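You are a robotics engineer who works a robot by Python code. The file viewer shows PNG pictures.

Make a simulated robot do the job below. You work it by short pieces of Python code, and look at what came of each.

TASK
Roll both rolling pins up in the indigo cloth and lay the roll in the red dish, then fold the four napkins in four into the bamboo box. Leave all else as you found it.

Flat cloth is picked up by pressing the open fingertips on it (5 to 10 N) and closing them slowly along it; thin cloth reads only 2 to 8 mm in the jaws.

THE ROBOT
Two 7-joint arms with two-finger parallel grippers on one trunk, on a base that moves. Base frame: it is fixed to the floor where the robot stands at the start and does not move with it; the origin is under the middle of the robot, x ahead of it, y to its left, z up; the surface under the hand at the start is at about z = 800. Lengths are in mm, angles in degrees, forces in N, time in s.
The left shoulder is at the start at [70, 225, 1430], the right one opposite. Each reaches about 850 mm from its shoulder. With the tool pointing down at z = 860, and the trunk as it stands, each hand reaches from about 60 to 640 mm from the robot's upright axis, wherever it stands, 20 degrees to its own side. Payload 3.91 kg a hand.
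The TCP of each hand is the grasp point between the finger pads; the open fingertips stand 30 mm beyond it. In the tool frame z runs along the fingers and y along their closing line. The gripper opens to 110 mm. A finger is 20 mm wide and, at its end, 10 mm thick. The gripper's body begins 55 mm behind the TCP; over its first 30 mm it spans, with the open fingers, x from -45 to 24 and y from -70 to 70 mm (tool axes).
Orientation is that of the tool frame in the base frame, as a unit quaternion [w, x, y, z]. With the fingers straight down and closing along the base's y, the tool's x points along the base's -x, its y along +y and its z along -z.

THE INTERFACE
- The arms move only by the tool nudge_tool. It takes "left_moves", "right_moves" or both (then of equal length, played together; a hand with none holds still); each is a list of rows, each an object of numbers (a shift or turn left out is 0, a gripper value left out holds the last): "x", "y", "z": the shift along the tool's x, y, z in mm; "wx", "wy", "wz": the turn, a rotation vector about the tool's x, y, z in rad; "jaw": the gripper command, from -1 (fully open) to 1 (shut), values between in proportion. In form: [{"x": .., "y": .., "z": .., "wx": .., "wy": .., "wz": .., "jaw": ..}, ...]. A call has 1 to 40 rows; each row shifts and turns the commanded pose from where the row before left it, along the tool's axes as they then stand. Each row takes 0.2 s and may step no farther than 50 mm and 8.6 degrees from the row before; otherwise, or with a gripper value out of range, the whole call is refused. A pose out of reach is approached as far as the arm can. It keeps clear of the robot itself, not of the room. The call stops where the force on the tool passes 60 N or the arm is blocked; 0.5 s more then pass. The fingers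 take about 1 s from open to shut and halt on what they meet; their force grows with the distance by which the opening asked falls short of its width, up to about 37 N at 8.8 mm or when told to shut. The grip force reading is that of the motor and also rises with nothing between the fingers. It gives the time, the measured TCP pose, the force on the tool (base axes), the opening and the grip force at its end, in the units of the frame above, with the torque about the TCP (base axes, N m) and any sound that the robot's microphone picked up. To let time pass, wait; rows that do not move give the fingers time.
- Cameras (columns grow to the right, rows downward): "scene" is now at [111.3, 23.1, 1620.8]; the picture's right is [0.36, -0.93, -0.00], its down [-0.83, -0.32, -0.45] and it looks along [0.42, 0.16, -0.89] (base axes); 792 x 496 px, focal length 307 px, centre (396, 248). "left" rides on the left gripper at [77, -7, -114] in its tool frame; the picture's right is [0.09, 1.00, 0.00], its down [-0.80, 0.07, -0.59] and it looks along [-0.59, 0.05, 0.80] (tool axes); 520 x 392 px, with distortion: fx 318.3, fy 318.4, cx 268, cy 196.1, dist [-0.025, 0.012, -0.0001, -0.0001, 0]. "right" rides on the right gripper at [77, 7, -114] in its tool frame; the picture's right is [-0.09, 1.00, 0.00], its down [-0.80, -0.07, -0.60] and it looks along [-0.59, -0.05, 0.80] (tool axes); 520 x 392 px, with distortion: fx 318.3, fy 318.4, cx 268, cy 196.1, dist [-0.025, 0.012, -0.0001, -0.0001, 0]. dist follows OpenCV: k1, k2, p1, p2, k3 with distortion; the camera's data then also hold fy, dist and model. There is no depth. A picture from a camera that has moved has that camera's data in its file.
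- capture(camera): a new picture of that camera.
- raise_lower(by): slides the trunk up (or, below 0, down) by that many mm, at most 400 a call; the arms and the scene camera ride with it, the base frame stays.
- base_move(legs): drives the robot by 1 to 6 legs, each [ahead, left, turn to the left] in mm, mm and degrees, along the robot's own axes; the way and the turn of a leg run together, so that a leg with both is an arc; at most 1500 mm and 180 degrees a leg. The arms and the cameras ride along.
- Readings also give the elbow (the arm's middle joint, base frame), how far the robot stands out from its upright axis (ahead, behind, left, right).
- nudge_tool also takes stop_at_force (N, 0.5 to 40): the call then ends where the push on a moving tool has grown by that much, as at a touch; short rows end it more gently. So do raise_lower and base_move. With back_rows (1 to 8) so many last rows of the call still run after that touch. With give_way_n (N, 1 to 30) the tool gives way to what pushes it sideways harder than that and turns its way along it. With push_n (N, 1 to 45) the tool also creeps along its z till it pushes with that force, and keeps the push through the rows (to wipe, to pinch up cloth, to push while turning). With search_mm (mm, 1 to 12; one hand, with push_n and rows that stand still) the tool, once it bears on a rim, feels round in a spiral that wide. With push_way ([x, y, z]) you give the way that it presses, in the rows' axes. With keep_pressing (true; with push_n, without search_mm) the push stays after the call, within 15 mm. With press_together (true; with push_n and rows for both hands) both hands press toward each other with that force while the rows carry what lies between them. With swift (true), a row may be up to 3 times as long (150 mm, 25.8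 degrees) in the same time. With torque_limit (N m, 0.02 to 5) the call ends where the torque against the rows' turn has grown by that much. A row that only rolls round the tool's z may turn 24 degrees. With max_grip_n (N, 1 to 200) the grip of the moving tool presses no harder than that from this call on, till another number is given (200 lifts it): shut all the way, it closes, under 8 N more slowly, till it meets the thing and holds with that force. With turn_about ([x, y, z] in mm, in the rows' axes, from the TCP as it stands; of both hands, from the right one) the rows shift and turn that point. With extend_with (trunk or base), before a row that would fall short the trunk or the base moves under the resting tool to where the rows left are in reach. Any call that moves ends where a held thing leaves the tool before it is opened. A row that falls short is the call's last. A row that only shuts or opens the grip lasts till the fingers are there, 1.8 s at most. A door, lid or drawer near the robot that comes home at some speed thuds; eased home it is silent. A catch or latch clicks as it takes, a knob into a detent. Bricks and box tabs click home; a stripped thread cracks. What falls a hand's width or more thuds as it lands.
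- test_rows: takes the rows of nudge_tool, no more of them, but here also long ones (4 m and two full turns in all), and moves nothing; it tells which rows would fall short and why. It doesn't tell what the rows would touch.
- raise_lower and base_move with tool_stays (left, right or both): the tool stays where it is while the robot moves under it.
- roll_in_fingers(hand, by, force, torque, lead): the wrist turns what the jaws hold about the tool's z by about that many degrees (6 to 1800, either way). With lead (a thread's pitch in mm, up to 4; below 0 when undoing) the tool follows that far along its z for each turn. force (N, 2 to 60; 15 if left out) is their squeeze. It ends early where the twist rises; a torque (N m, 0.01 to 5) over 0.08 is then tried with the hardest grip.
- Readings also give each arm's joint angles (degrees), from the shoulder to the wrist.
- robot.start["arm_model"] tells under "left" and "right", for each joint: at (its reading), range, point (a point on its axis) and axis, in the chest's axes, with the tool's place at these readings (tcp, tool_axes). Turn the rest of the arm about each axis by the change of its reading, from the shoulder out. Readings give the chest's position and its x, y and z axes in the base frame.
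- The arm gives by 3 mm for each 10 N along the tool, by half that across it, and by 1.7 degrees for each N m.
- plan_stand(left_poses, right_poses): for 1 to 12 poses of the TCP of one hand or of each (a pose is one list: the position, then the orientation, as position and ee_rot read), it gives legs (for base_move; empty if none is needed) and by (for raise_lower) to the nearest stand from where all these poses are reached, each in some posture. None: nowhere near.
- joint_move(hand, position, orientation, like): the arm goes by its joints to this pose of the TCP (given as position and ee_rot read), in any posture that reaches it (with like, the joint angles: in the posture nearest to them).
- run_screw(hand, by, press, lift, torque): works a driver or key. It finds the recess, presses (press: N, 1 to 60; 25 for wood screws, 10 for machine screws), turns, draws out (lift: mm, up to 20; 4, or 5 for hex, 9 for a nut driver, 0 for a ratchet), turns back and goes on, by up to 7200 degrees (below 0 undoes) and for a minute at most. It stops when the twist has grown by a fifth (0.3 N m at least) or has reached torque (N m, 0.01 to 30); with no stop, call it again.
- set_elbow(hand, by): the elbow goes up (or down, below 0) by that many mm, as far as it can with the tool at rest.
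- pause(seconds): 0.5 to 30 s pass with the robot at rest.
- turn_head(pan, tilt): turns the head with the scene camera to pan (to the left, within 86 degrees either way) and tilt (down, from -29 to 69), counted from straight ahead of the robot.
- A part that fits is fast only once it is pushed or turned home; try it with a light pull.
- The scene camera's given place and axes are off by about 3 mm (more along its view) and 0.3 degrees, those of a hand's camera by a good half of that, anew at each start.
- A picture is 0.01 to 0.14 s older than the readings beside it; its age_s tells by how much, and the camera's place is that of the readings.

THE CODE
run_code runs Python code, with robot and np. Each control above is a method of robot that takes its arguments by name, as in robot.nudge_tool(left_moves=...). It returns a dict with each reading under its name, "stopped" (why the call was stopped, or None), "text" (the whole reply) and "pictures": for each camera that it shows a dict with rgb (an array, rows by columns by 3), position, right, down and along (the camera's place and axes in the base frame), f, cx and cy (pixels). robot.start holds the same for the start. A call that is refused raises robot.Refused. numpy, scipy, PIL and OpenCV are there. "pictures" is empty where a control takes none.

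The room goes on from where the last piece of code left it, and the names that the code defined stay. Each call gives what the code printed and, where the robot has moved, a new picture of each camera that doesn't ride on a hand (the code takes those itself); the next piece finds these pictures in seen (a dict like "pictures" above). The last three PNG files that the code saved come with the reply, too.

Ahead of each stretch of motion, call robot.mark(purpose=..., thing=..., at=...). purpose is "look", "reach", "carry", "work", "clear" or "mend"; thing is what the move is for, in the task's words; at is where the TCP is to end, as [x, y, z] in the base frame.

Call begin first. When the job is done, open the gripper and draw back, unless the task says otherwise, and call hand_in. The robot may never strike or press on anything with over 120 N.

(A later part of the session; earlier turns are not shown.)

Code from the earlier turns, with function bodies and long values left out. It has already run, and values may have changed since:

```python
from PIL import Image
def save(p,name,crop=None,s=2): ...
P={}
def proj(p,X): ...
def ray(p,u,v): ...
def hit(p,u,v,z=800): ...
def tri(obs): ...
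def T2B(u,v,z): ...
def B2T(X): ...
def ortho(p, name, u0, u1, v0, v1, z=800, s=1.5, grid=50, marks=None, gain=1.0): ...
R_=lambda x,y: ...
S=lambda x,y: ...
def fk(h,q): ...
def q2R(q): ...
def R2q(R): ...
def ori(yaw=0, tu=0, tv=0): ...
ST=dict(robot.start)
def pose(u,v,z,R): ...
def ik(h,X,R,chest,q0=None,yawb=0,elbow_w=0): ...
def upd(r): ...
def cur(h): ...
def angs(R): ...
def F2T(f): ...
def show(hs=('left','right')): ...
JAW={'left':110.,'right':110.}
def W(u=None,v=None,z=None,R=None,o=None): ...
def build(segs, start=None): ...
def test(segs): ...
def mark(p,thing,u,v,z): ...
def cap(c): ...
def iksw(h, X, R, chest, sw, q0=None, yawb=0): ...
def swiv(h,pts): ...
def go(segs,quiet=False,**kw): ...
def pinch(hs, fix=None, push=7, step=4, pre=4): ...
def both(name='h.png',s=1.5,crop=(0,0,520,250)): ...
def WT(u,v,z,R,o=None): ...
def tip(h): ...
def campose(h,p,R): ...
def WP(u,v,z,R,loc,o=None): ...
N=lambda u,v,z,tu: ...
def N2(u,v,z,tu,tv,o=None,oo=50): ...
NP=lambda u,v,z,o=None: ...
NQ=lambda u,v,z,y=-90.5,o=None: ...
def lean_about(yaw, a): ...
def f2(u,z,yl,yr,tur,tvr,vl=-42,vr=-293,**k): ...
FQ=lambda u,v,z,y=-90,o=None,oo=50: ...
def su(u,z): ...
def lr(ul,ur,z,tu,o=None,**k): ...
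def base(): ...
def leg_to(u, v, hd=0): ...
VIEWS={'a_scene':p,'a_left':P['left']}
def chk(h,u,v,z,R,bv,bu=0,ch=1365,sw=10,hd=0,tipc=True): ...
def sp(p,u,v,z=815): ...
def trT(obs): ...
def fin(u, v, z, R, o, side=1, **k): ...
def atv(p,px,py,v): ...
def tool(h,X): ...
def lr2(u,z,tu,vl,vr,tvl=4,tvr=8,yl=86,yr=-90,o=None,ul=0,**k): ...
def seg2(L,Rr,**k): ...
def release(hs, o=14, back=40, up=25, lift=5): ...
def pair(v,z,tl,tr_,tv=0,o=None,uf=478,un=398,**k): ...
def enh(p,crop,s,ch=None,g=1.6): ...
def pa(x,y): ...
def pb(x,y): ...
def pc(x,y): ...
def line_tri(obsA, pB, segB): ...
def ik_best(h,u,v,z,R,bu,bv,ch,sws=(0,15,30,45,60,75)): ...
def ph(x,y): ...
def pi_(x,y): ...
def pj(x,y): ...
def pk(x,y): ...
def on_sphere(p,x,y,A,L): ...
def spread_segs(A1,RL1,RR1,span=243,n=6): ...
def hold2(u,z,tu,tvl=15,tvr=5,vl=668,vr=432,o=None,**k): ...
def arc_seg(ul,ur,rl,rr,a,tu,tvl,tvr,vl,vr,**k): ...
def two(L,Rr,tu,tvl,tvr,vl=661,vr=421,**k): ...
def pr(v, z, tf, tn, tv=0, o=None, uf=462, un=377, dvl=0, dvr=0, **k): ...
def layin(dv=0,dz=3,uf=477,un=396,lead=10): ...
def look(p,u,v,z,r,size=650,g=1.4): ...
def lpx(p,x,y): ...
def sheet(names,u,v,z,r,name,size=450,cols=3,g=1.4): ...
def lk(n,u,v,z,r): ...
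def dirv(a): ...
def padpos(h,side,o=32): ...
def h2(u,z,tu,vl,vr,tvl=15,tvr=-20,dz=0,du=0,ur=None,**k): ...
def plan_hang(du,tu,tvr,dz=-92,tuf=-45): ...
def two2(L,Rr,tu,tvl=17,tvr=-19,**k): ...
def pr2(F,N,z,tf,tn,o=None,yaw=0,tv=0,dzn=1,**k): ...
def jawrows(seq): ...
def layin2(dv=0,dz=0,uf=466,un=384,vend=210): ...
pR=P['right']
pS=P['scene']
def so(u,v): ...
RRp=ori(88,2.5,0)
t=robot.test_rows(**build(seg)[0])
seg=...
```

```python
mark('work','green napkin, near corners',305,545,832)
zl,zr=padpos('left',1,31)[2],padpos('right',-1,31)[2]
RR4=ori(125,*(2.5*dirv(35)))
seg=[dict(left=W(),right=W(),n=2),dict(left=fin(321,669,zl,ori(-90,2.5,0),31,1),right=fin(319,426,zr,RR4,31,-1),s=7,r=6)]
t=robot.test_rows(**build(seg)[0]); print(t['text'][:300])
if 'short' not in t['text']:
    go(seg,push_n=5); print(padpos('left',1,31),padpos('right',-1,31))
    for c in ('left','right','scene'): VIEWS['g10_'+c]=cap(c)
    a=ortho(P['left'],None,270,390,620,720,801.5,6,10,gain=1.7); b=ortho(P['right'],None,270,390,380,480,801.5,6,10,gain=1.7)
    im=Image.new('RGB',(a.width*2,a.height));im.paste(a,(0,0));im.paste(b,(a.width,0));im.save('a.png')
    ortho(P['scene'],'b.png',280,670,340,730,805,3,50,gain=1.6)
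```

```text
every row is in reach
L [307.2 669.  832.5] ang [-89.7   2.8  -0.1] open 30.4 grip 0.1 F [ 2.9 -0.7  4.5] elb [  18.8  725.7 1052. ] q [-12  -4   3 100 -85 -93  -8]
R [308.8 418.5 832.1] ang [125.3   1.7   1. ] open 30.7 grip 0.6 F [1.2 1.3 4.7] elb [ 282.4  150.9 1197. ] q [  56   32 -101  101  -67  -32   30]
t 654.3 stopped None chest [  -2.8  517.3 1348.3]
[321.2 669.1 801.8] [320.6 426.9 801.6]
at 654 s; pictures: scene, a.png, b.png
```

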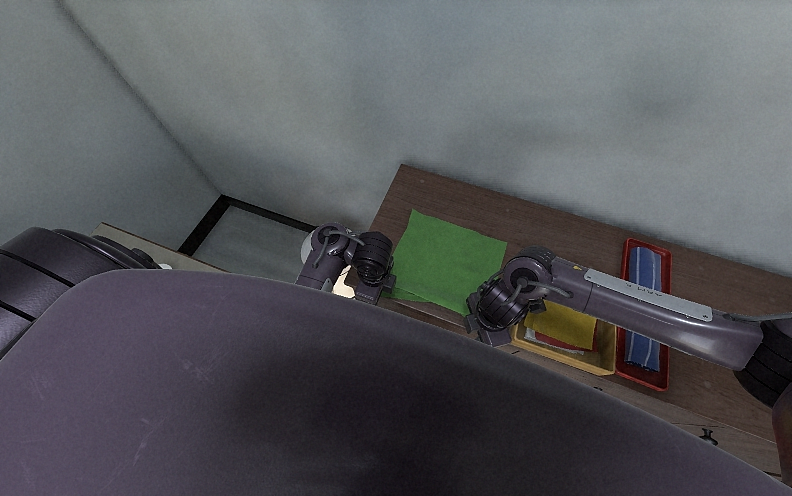

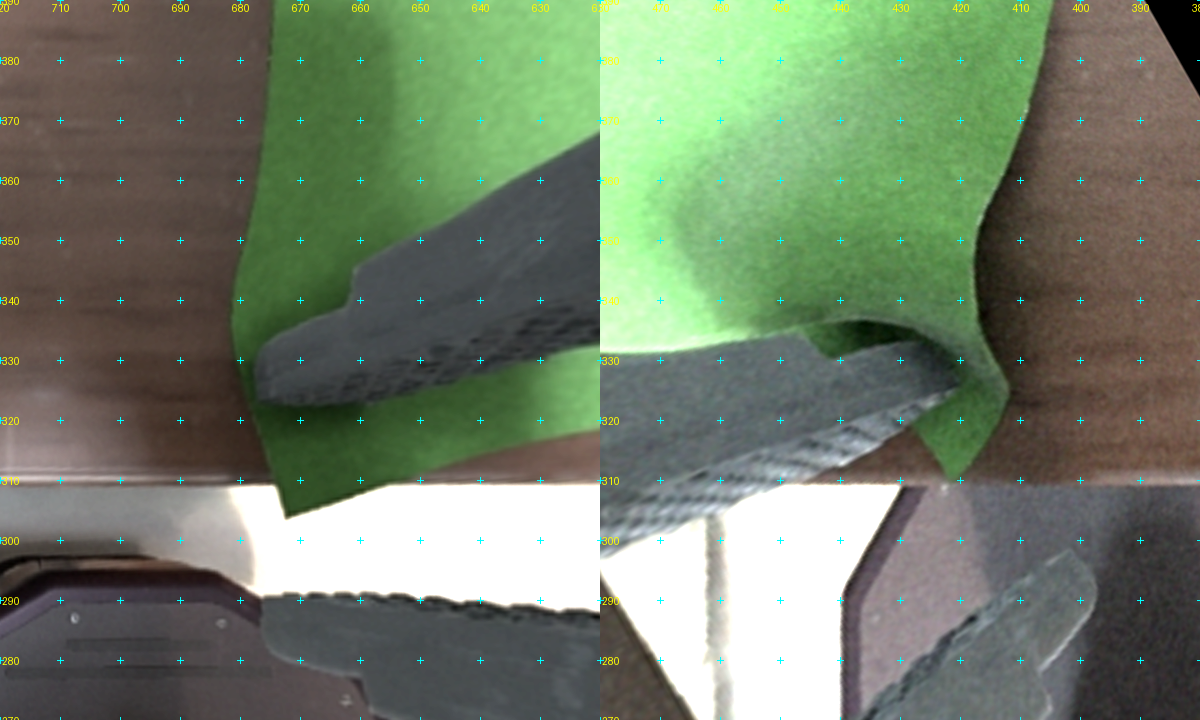

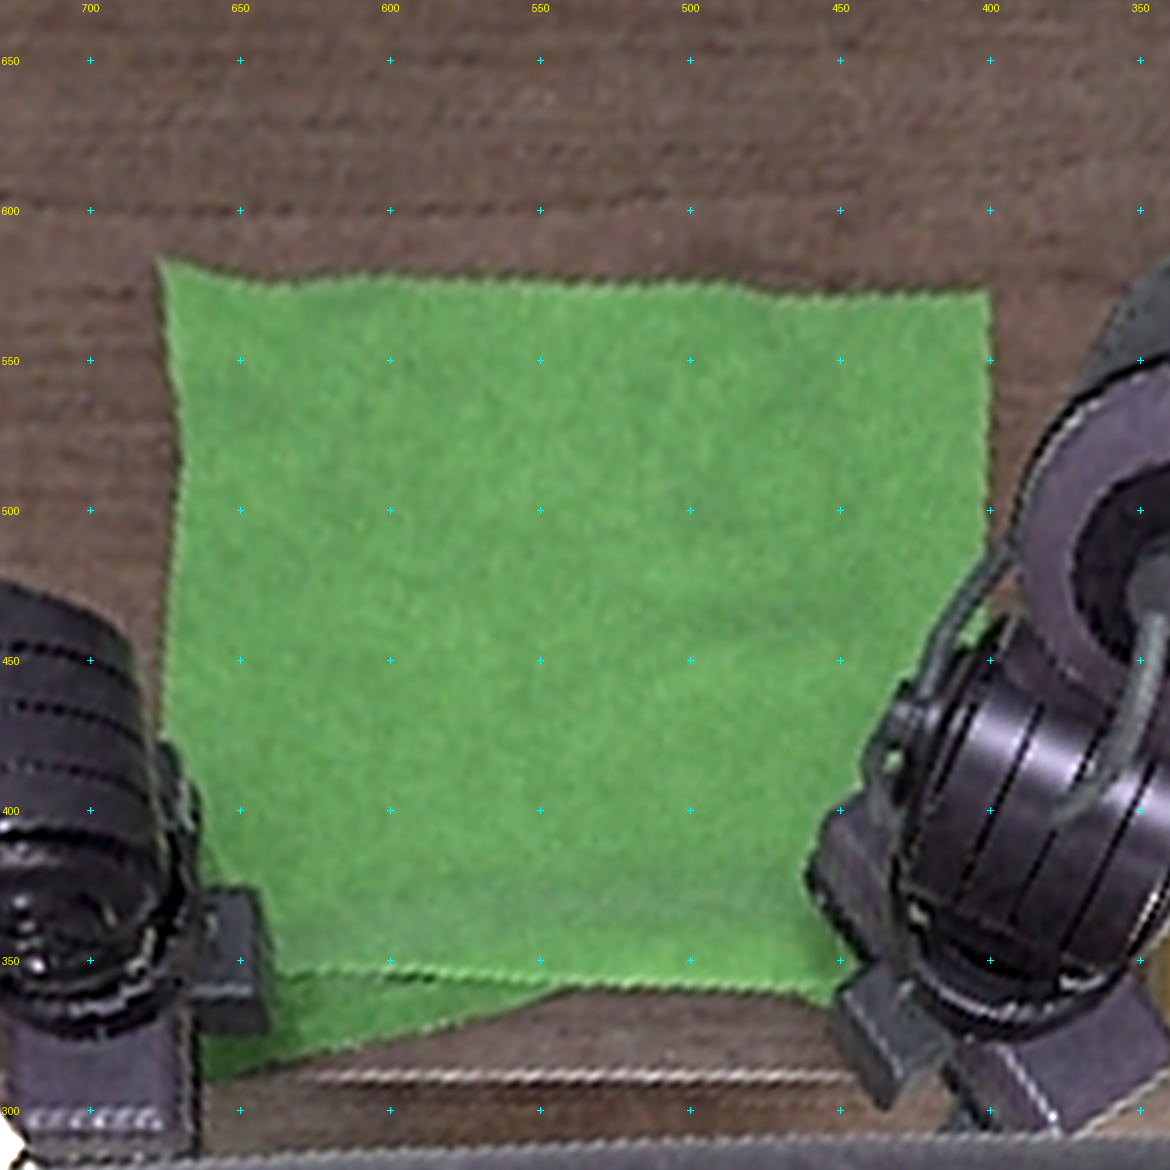

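```python
zl,zr=padpos('left',1,31)[2],padpos('right',-1,31)[2]
RR4=ori(122,*(2.5*dirv(32)))
seg=[dict(left=W(),right=W(),n=1),dict(left=fin(316,679,zl,ori(-90,2.5,0),31,1),right=fin(315,420,zr,RR4,31,-1),n=2),dict(left=fin(311.5,680,zl,ori(-90,2.5,0),31,1),right=fin(308.5,419.5,zr,RR4,31,-1),n=2)]
go(seg,push_n=5); print(padpos('left',1,31),padpos('right',-1,31))
for c in ('left','right','scene'): VIEWS['g11_'+c]=cap(c)
a=ortho(P['left'],None,270,390,620,720,801.5,6,10,gain=1.7); b=ortho(P['right'],None,270,390,380,480,801.5,6,10,gain=1.7)
im=Image.new('RGB',(a.width*2,a.height));im.paste(a,(0,0));im.paste(b,(a.width,0));im.save('a.png')
ortho(P['scene'],'b.png',280,620,340,730,805,3,50,gain=1.6)
```

```text
L [297.  679.5 832.3] ang [-89.9   2.4   0.2] open 30.4 grip 0.1 F [ 3.8 -2.1  3.9] elb [   7.1  734.7 1053. ] q [-15  -2   4 102 -85 -91  -9]
R [296.6 412.6 832.3] ang [122.    2.    1.3] open 30.7 grip 0.9 F [2.2 1.9 5.6] elb [ 277.7  146.6 1195. ] q [  55   33 -101  102  -68  -34   34]
t 655.8 stopped None chest [  -3.   517.2 1348.3]
[311.2 679.4 801.7] [308.7 420.1 801.7]
at 656 s; pictures: scene, a.png, b.png
```

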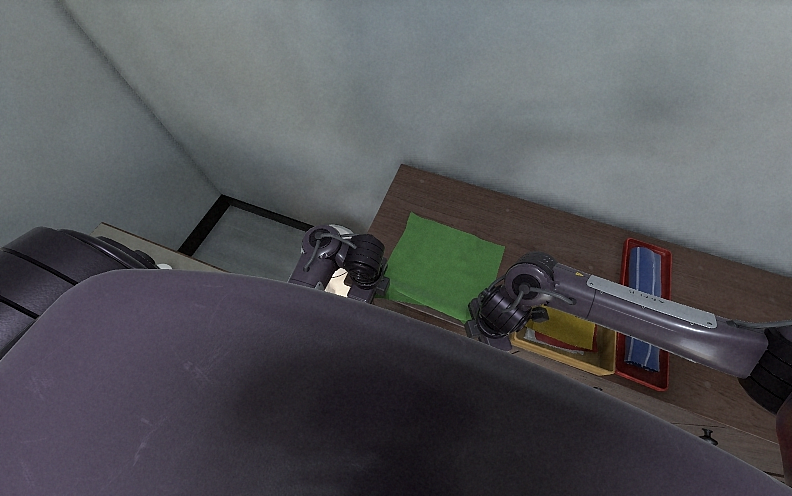

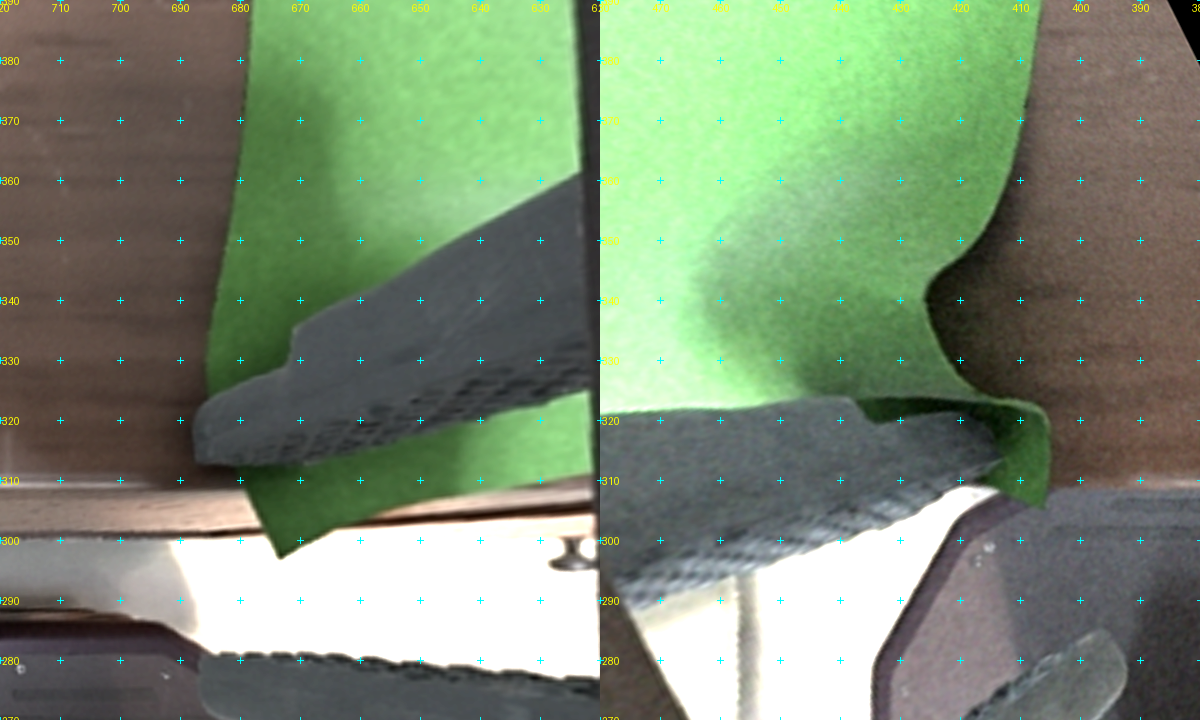

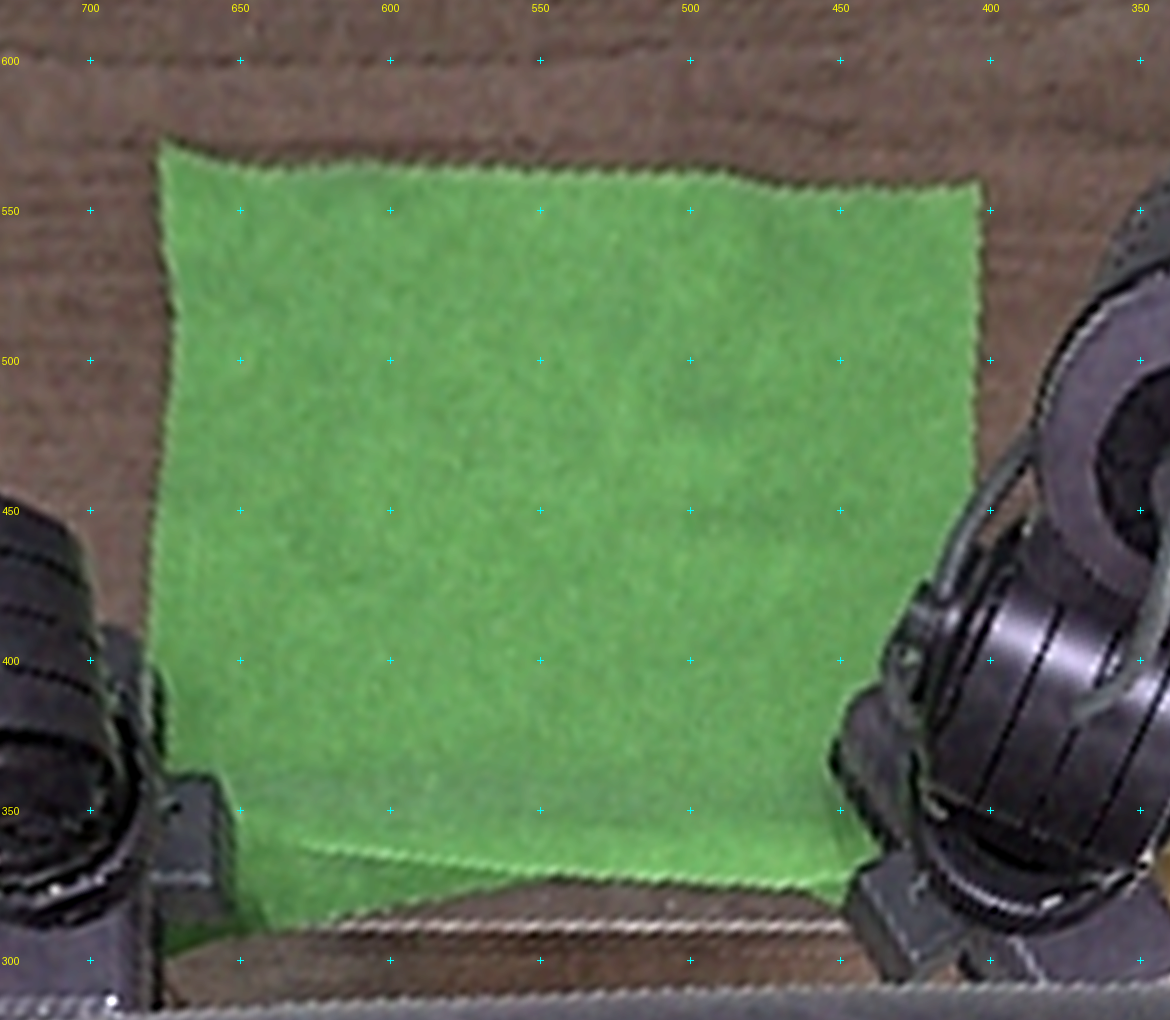

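```python
RLs=ori(-90,-38,0);RRs=ori(90,-38,0)
mark('reach','green napkin, near corners',290,543,826)
seg=[dict(left=fin(311.5,679,809,ori(-90,0,0),31,1),right=fin(308.5,420,814,ori(120,0,0),31,-1),n=1),
     dict(left=fin(316,674,812,ori(-90,-20,0),31,1),right=fin(318,418,828,ori(105,-20,0),31,-1),n=3),
     dict(left=fin(321,671,808,RLs,31,1),right=fin(325,416,824,RRs,31,-1),n=3)]
t=robot.test_rows(**build(seg)[0]); print(t['text'][:500])
if 'short' not in t['text']:
    go(seg); print(padpos('left',1,31),padpos('right',-1,31))
    for c in ('left','right','scene'): VIEWS['g12_'+c]=cap(c)
    both('a.png',2,(110,40,430,240))
    ortho(P['scene'],'b.png',280,450,370,710,805,3.8,50,gain=1.6)
```

```text
every row is in reach
L [290.9 670.4 820. ] ang [-89.8 -37.6   0.1] open 30.4 grip 0.0 F [ 3.5 -1.1  1.4] elb [  88.9  953.2 1136. ] q [  7  48 -89 110  51 -50 -44]
R [293.1 414.6 835.6] ang [ 89.9 -37.3   0.4] open 30.4 grip 0.0 F [-1.1 -0.4 -1.6] elb [ 309.8  175.7 1220. ] q [  66   25 -143  114    3  -77   44]
t 658.6 stopped None chest [  -3.   518.  1348.5]
[321.5 670.4 805.7] [323.7 414.4 821.1]
at 659 s; pictures: scene, a.png, b.png
```

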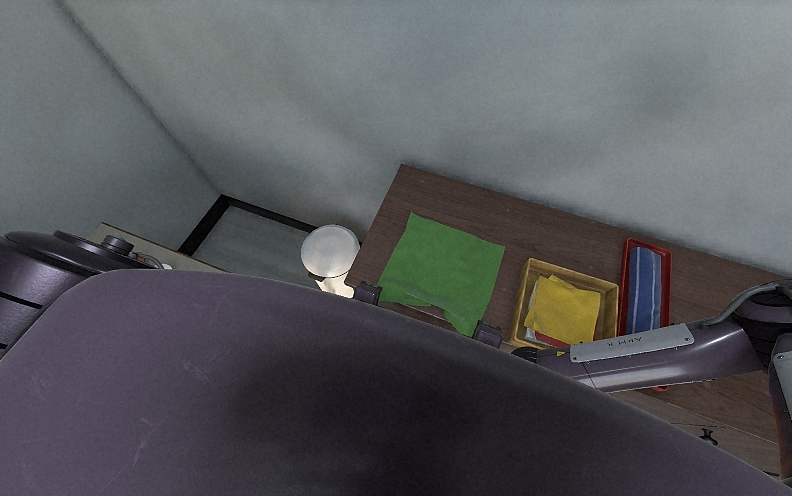

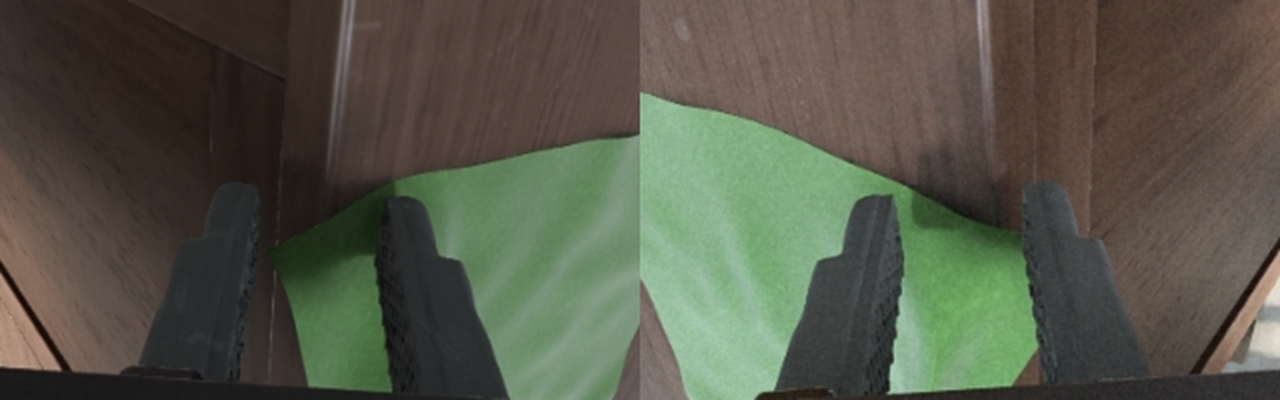

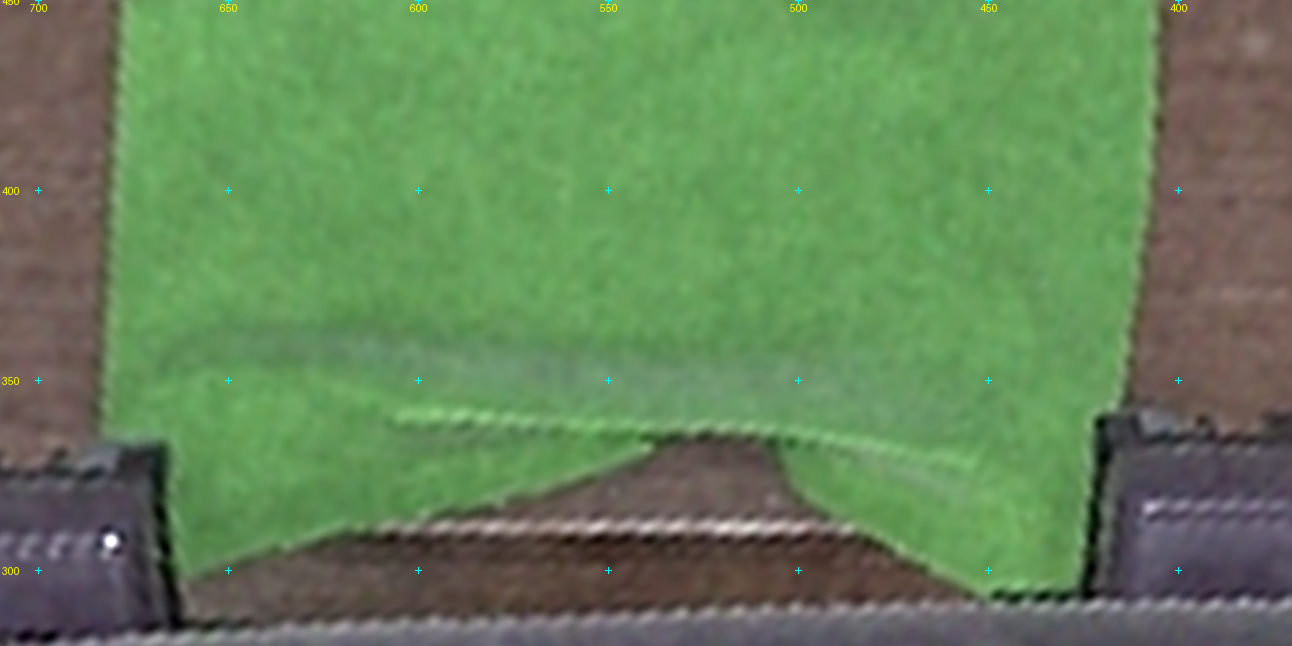

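```python
print([np.round(B2T(hit(P['left'],272/2+110,250/2+40,z)),1).tolist() for z in (801,797,793)])
RRs=ori(90,-45,0)
seg=[dict(left=fin(320,664,806,RLs,31,1),right=fin(321,416,818,ori(90,-41,0),44,-1),n=2),dict(left=fin(319,662,805,RLs,31,1),right=fin(319,416,808,RRs,44,-1),n=2)]
t=robot.test_rows(**build(seg)[0]); print(t['text'][:500])
if 'short' not in t['text']:
    go(seg); print(padpos('left',1,31),padpos('right',-1,44))
    for c in ('left','right'): VIEWS['g13_'+c]=cap(c)
    enh(P['left'],(170,70,360,235),6,g=1.9).save('a.png'); enh(P['right'],(180,70,370,235),6,g=1.9).save('b.png')
```

```text
[[292.5, 668.8, 801.0], [295.4, 665.8, 797.0], [298.4, 662.8, 793.0]]
every row is in reach
L [288.4 661.8 818.9] ang [-90.4 -38.    0.2] open 30.4 grip 0.0 F [ 0.8 -1.1  0.5] elb [  89.9  947.  1129. ] q [  7  47 -90 110  53 -50 -46]
R [282.1 416.1 813.6] ang [ 89.8 -44.9   0.1] open 43.6 grip 0.0 F [-1.5  0.  -1.1] elb [ 325.1  261.4 1201. ] q [  64    8 -146  105  -40  -84   96]
t 660.3 stopped None chest [  -3.1  518.4 1347.8]
[319.  661.6 804.8] [318.8 416.  807.9]
at 660 s; pictures: scene, a.png, b.png
```

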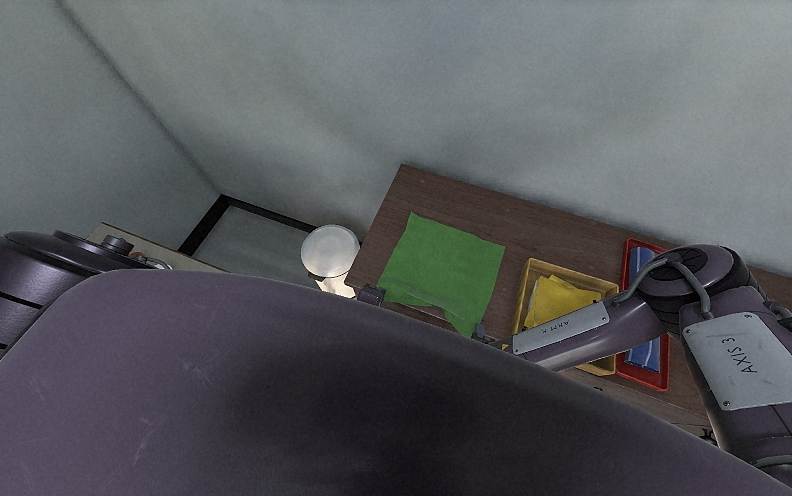

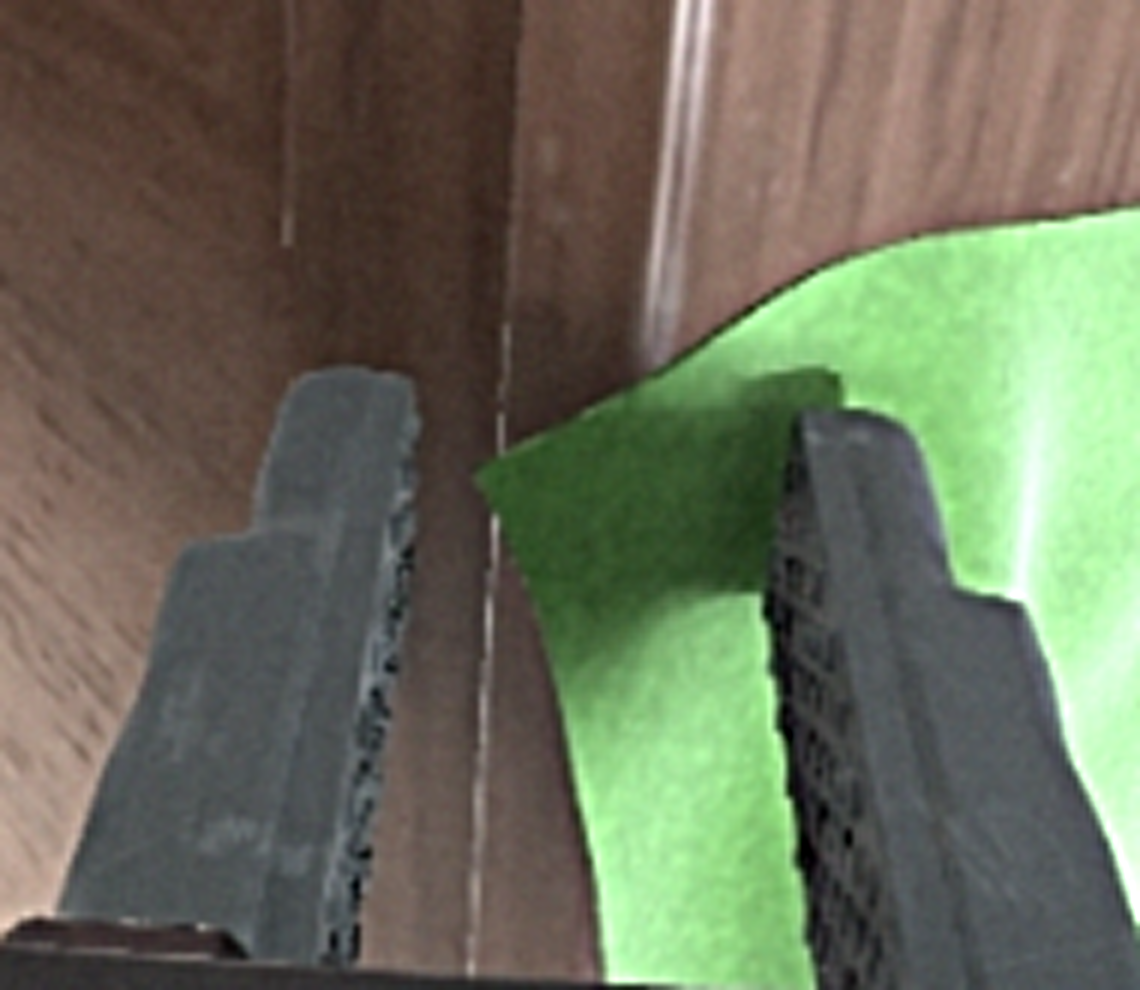

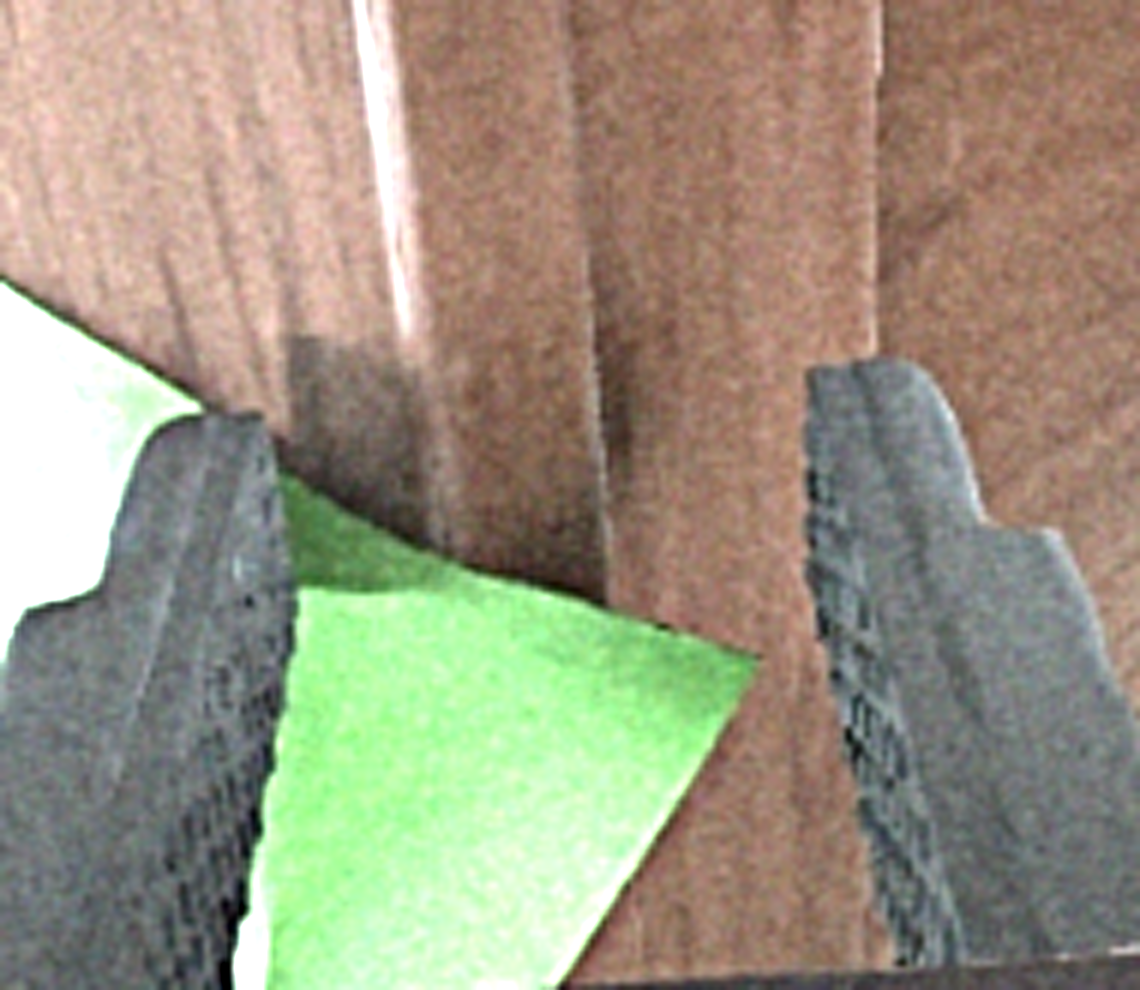

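```python
print('L',trT([(VIEWS['g12_left'],272/2+110,250/2+40),(P['left'],170+473/6,70+473/6)]))
print([np.round(B2T(hit(P['left'],170+473/6,70+473/6,z)),1).tolist() for z in (801,797,793)])
p=P['right']
print('R tip',[np.round(B2T(hit(p,180+762/6,70+660/6,z)),1).tolist() for z in (801,795,790,785,780)])
print('R edge at table',np.round(B2T(hit(p,180+445/6,70+560/6,801)),1))
print([atv(p,180+762/6,70+660/6,v).tolist() for v in (426,430,434)])
enh(cap('scene'),(430,290,510,350),14,g=1.8).save('a.png')
print([np.round((proj(P['scene'],T2B(*X))-[430,290])*14) for X in ((308,423,801),(308,485,801),(280,428,795),(285,435,785))])
```

```text
L (array([297.7, 663. , 792.7]), [array([-1.5, -0.4]), array([1.5, 0.3])])
[[290.5, 669.1, 801.0], [293.5, 666.4, 797.0], [296.5, 663.7, 793.0]]
R tip [[270.6, 416.7, 801.0], [275.6, 421.9, 795.0], [279.9, 426.3, 790.0], [284.1, 430.6, 785.0], [288.3, 435.0, 780.0]]
R edge at table [304.9 420.4 801. ]
[[279.6, 426.0, 790.3], [283.4, 430.0, 785.7], [287.3, 434.0, 781.2]]
[array([611., 591.]), array([258., 458.]), array([531., 746.]), array([487., 712.])]
at 660 s; pictures: a.png
```

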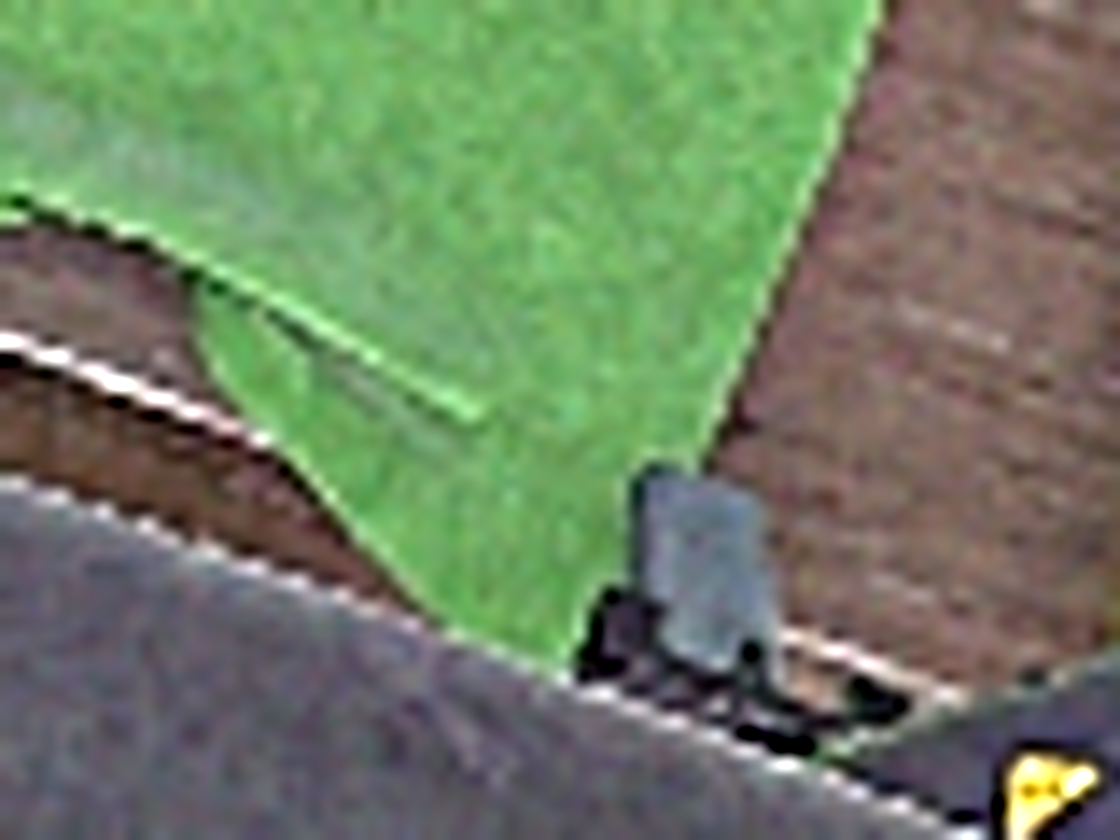

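```python
seg=[dict(left=W(),right=fin(318,432,804.5,RRs,44,-1),n=2),
     dict(left=fin(320,661.5,800.6,RLs,31,1),right=fin(317,432,800.6,RRs,44,-1),n=2),
     dict(left=fin(317,661.5,800.6,RLs,31,1),right=fin(328,432,800.4,ori(90,-38,0),36,-1),n=4,ramp=True)]
t=robot.test_rows(**build(seg)[0]); print(t['text'][:500])
if 'short' not in t['text']:
    go(seg); print(padpos('left',1,31),padpos('right',-1,36))
    for c in ('left','right'): VIEWS['g14_'+c]=cap(c)
    enh(P['left'],(170,70,360,235),6,g=1.9).save('a.png'); enh(P['right'],(180,70,370,235),6,g=1.9).save('b.png')
```

```text
every row is in reach
L [286.7 662.1 815.3] ang [-90.  -38.1  -0. ] open 30.7 grip 1.0 F [3.6 0.5 3.9] elb [  88.6  945.2 1127. ] q [  7  46 -90 109  54 -49 -46]
R [294.9 431.3 813.5] ang [ 90.1 -38.5   0.1] open 37.6 grip 0.2 F [-1.3  0.2 -1.8] elb [ 332.8  259.1 1217. ] q [  67    9 -143  106  -41  -74   93]
t 662.4 stopped None chest [  -2.9  518.3 1347.8]
[317.4 662.1 801.3] [327.7 431.3 801.2]
at 662 s; pictures: scene, a.png, b.png
```

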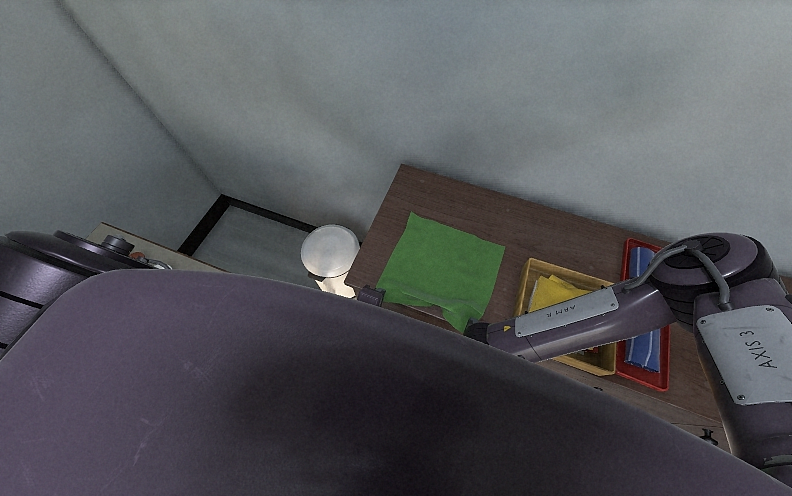

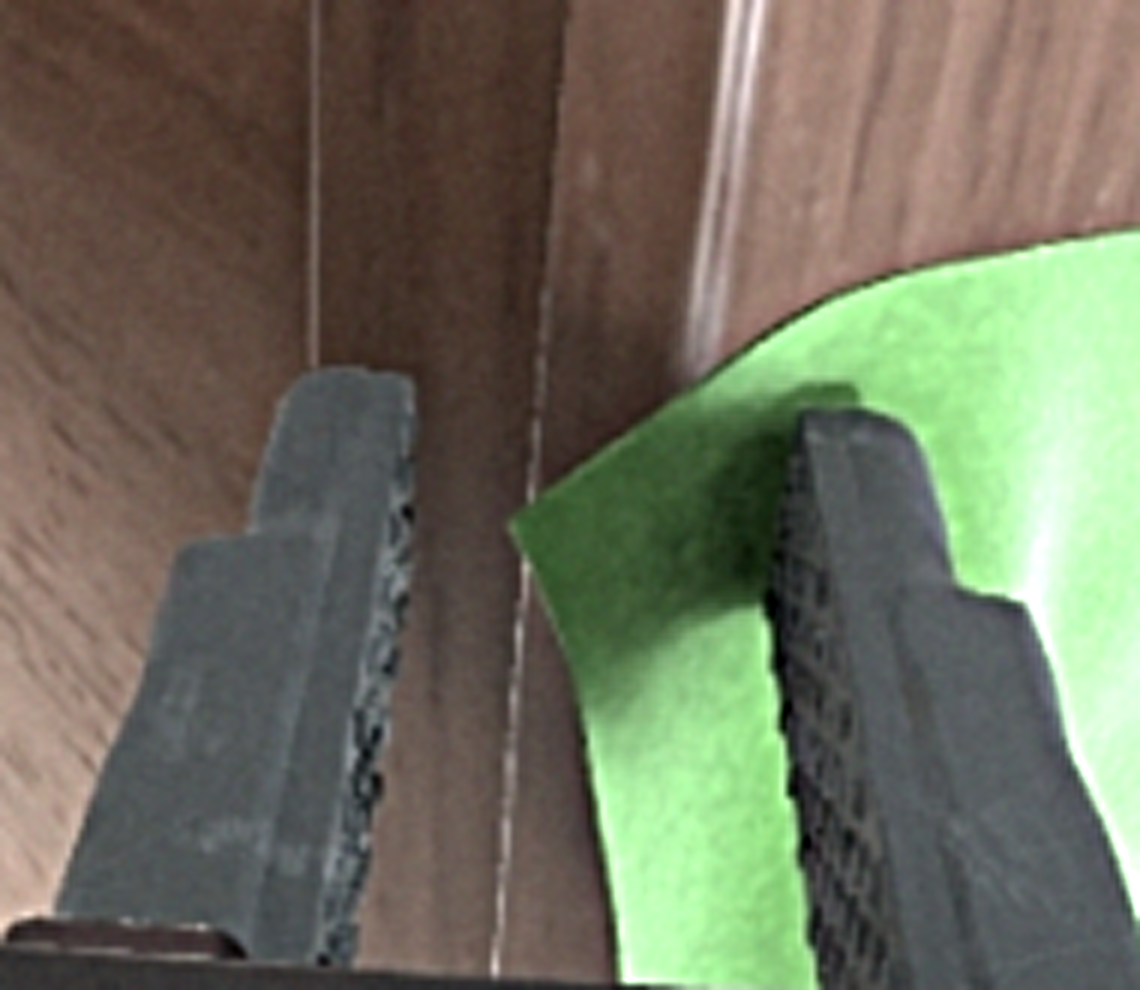

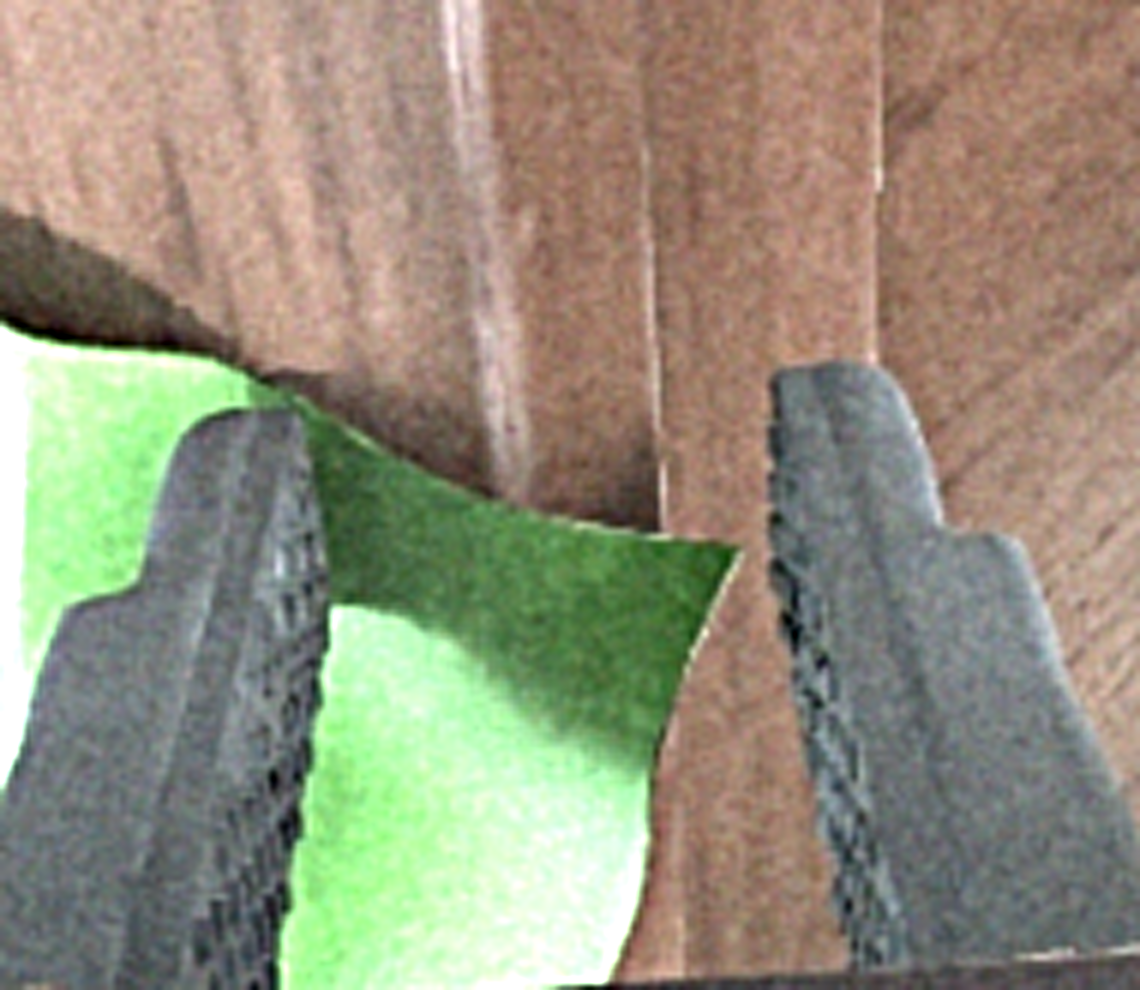

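```python
import inspect
print(JAW)
show()
both('g0',2,None) if False else None
```

```text
{'left': 31, 'right': 36}
L [286.7 662.1 815.3] ang [-90.  -38.1  -0. ] open 30.7 grip 1.0 F [3.6 0.5 3.9] elb [  88.6  945.2 1127. ] q [  7  46 -90 109  54 -49 -46]
R [294.9 431.3 813.5] ang [ 90.1 -38.5   0.1] open 37.6 grip 0.2 F [-1.3  0.2 -1.8] elb [ 332.8  259.1 1217. ] q [  67    9 -143  106  -41  -74   93]
t 662.4 stopped None chest [  -2.9  518.3 1347.8]
at 662 s; pictures: none, as the robot has not moved
```

```python
both('g0.png',1.6,(0,0,520,392))
ortho(cap('scene'),'g1.png',260,620,350,770,z=802)
for h,s in(('left',-1),('right',1)):
    print(h,'lower',padpos(h,s,ST[h+'_opening']),'upper',padpos(h,-s,ST[h+'_opening']))
```

```text
left lower [293.1 662.1 782.2] upper [317.3 662.1 801.2]
right lower [298.9 431.2 778.3] upper [328.3 431.3 801.7]
at 662 s; pictures: g0.png, g1.png
```

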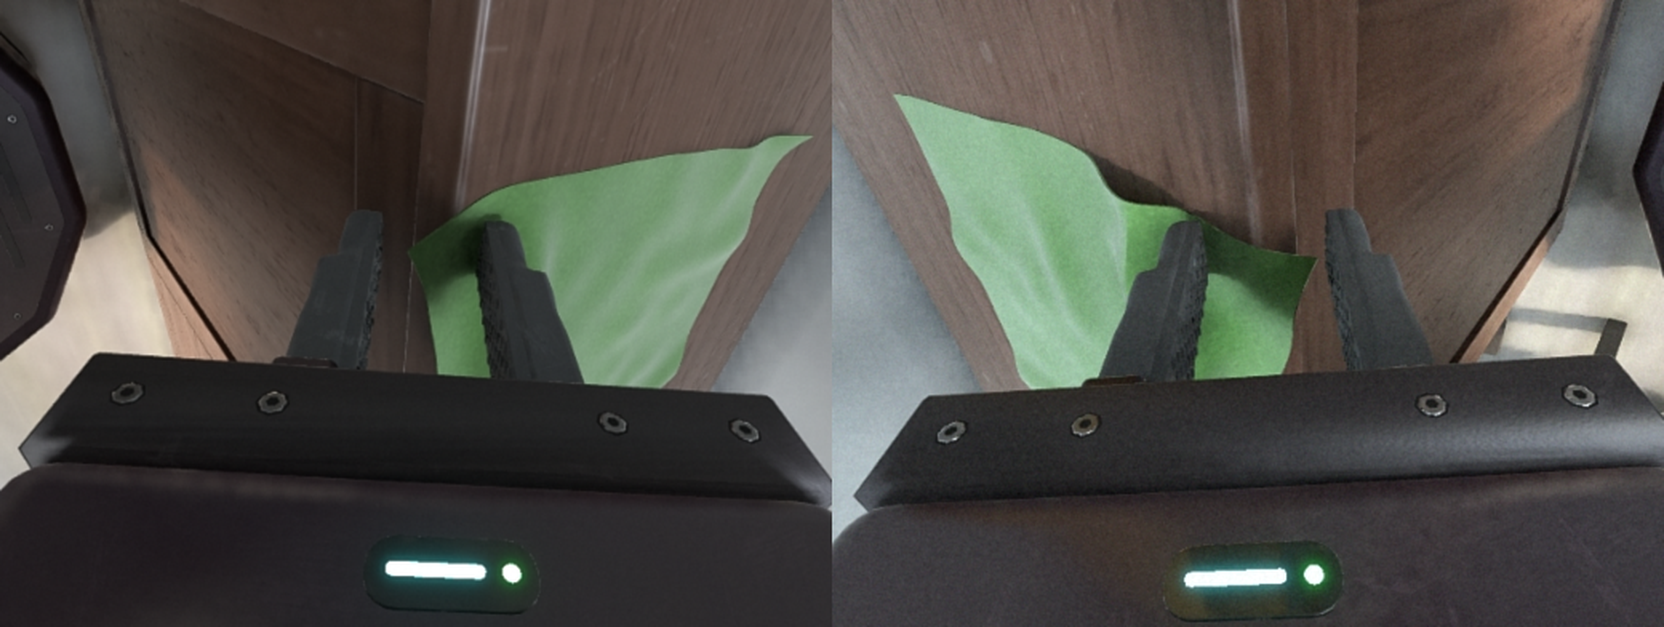

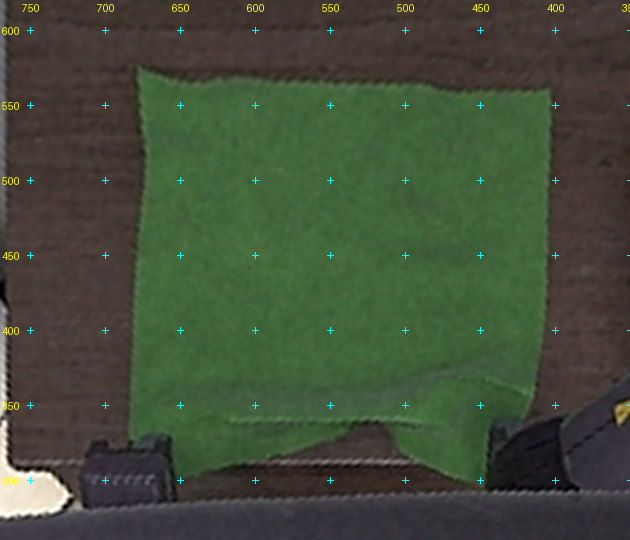

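```python
mark('reach','green napkin corners',286,662,826)
def both_step(L,R_,n):
    return dict(left=fin(L[0],662,L[1],ori(-90,L[2],0),L[3],-1),right=fin(R_[0],R_[4],R_[1],ori(90,R_[2],0),R_[3],1),n=n)
seg=[both_step((299,786.5,-38,24),(305,784,-38,30,431.5),2),
     both_step((303,790,-38,18),(305,787,-38,25,432),2),
     both_step((305.5,796,-41,15),(305.5,796,-41,21,433),2),
     both_step((306,802.5,-44,12),(306,802.5,-44,12,433.5),2),
     both_step((307.5,804.5,-45,0),(307.5,804.5,-45,0,433.5),2),
     both_step((307.5,804.5,-45,0),(307.5,804.5,-45,0,433.5),2)]
t=robot.test_rows(**build(seg)[0])['text'];print('short' in t, t[:300])
if 'short' not in t:
    go(seg)
    both('g0.png',1.6,(0,0,520,392))
```

```text
False every row is in reach
L [285.5 661.9 825.8] ang [-90.1 -45.1  -0.5] open 1.7 grip 36.9 F [ 2.7 -2.1  2.5] elb [  83.  936. 1118.] q [  5  44 -93 107  65 -42 -53]
R [287.5 433.9 826.7] ang [ 90.  -45.2  -0.2] open 1.7 grip 37.5 F [-1.2  0.4  2.3] elb [ 322.6  252.7 1199. ] q [  63   10 -141  106  -43  -85   93]
t 664.9 stopped None chest [  -3.4  518.3 1347.9]
at 665 s; pictures: scene, g0.png
```

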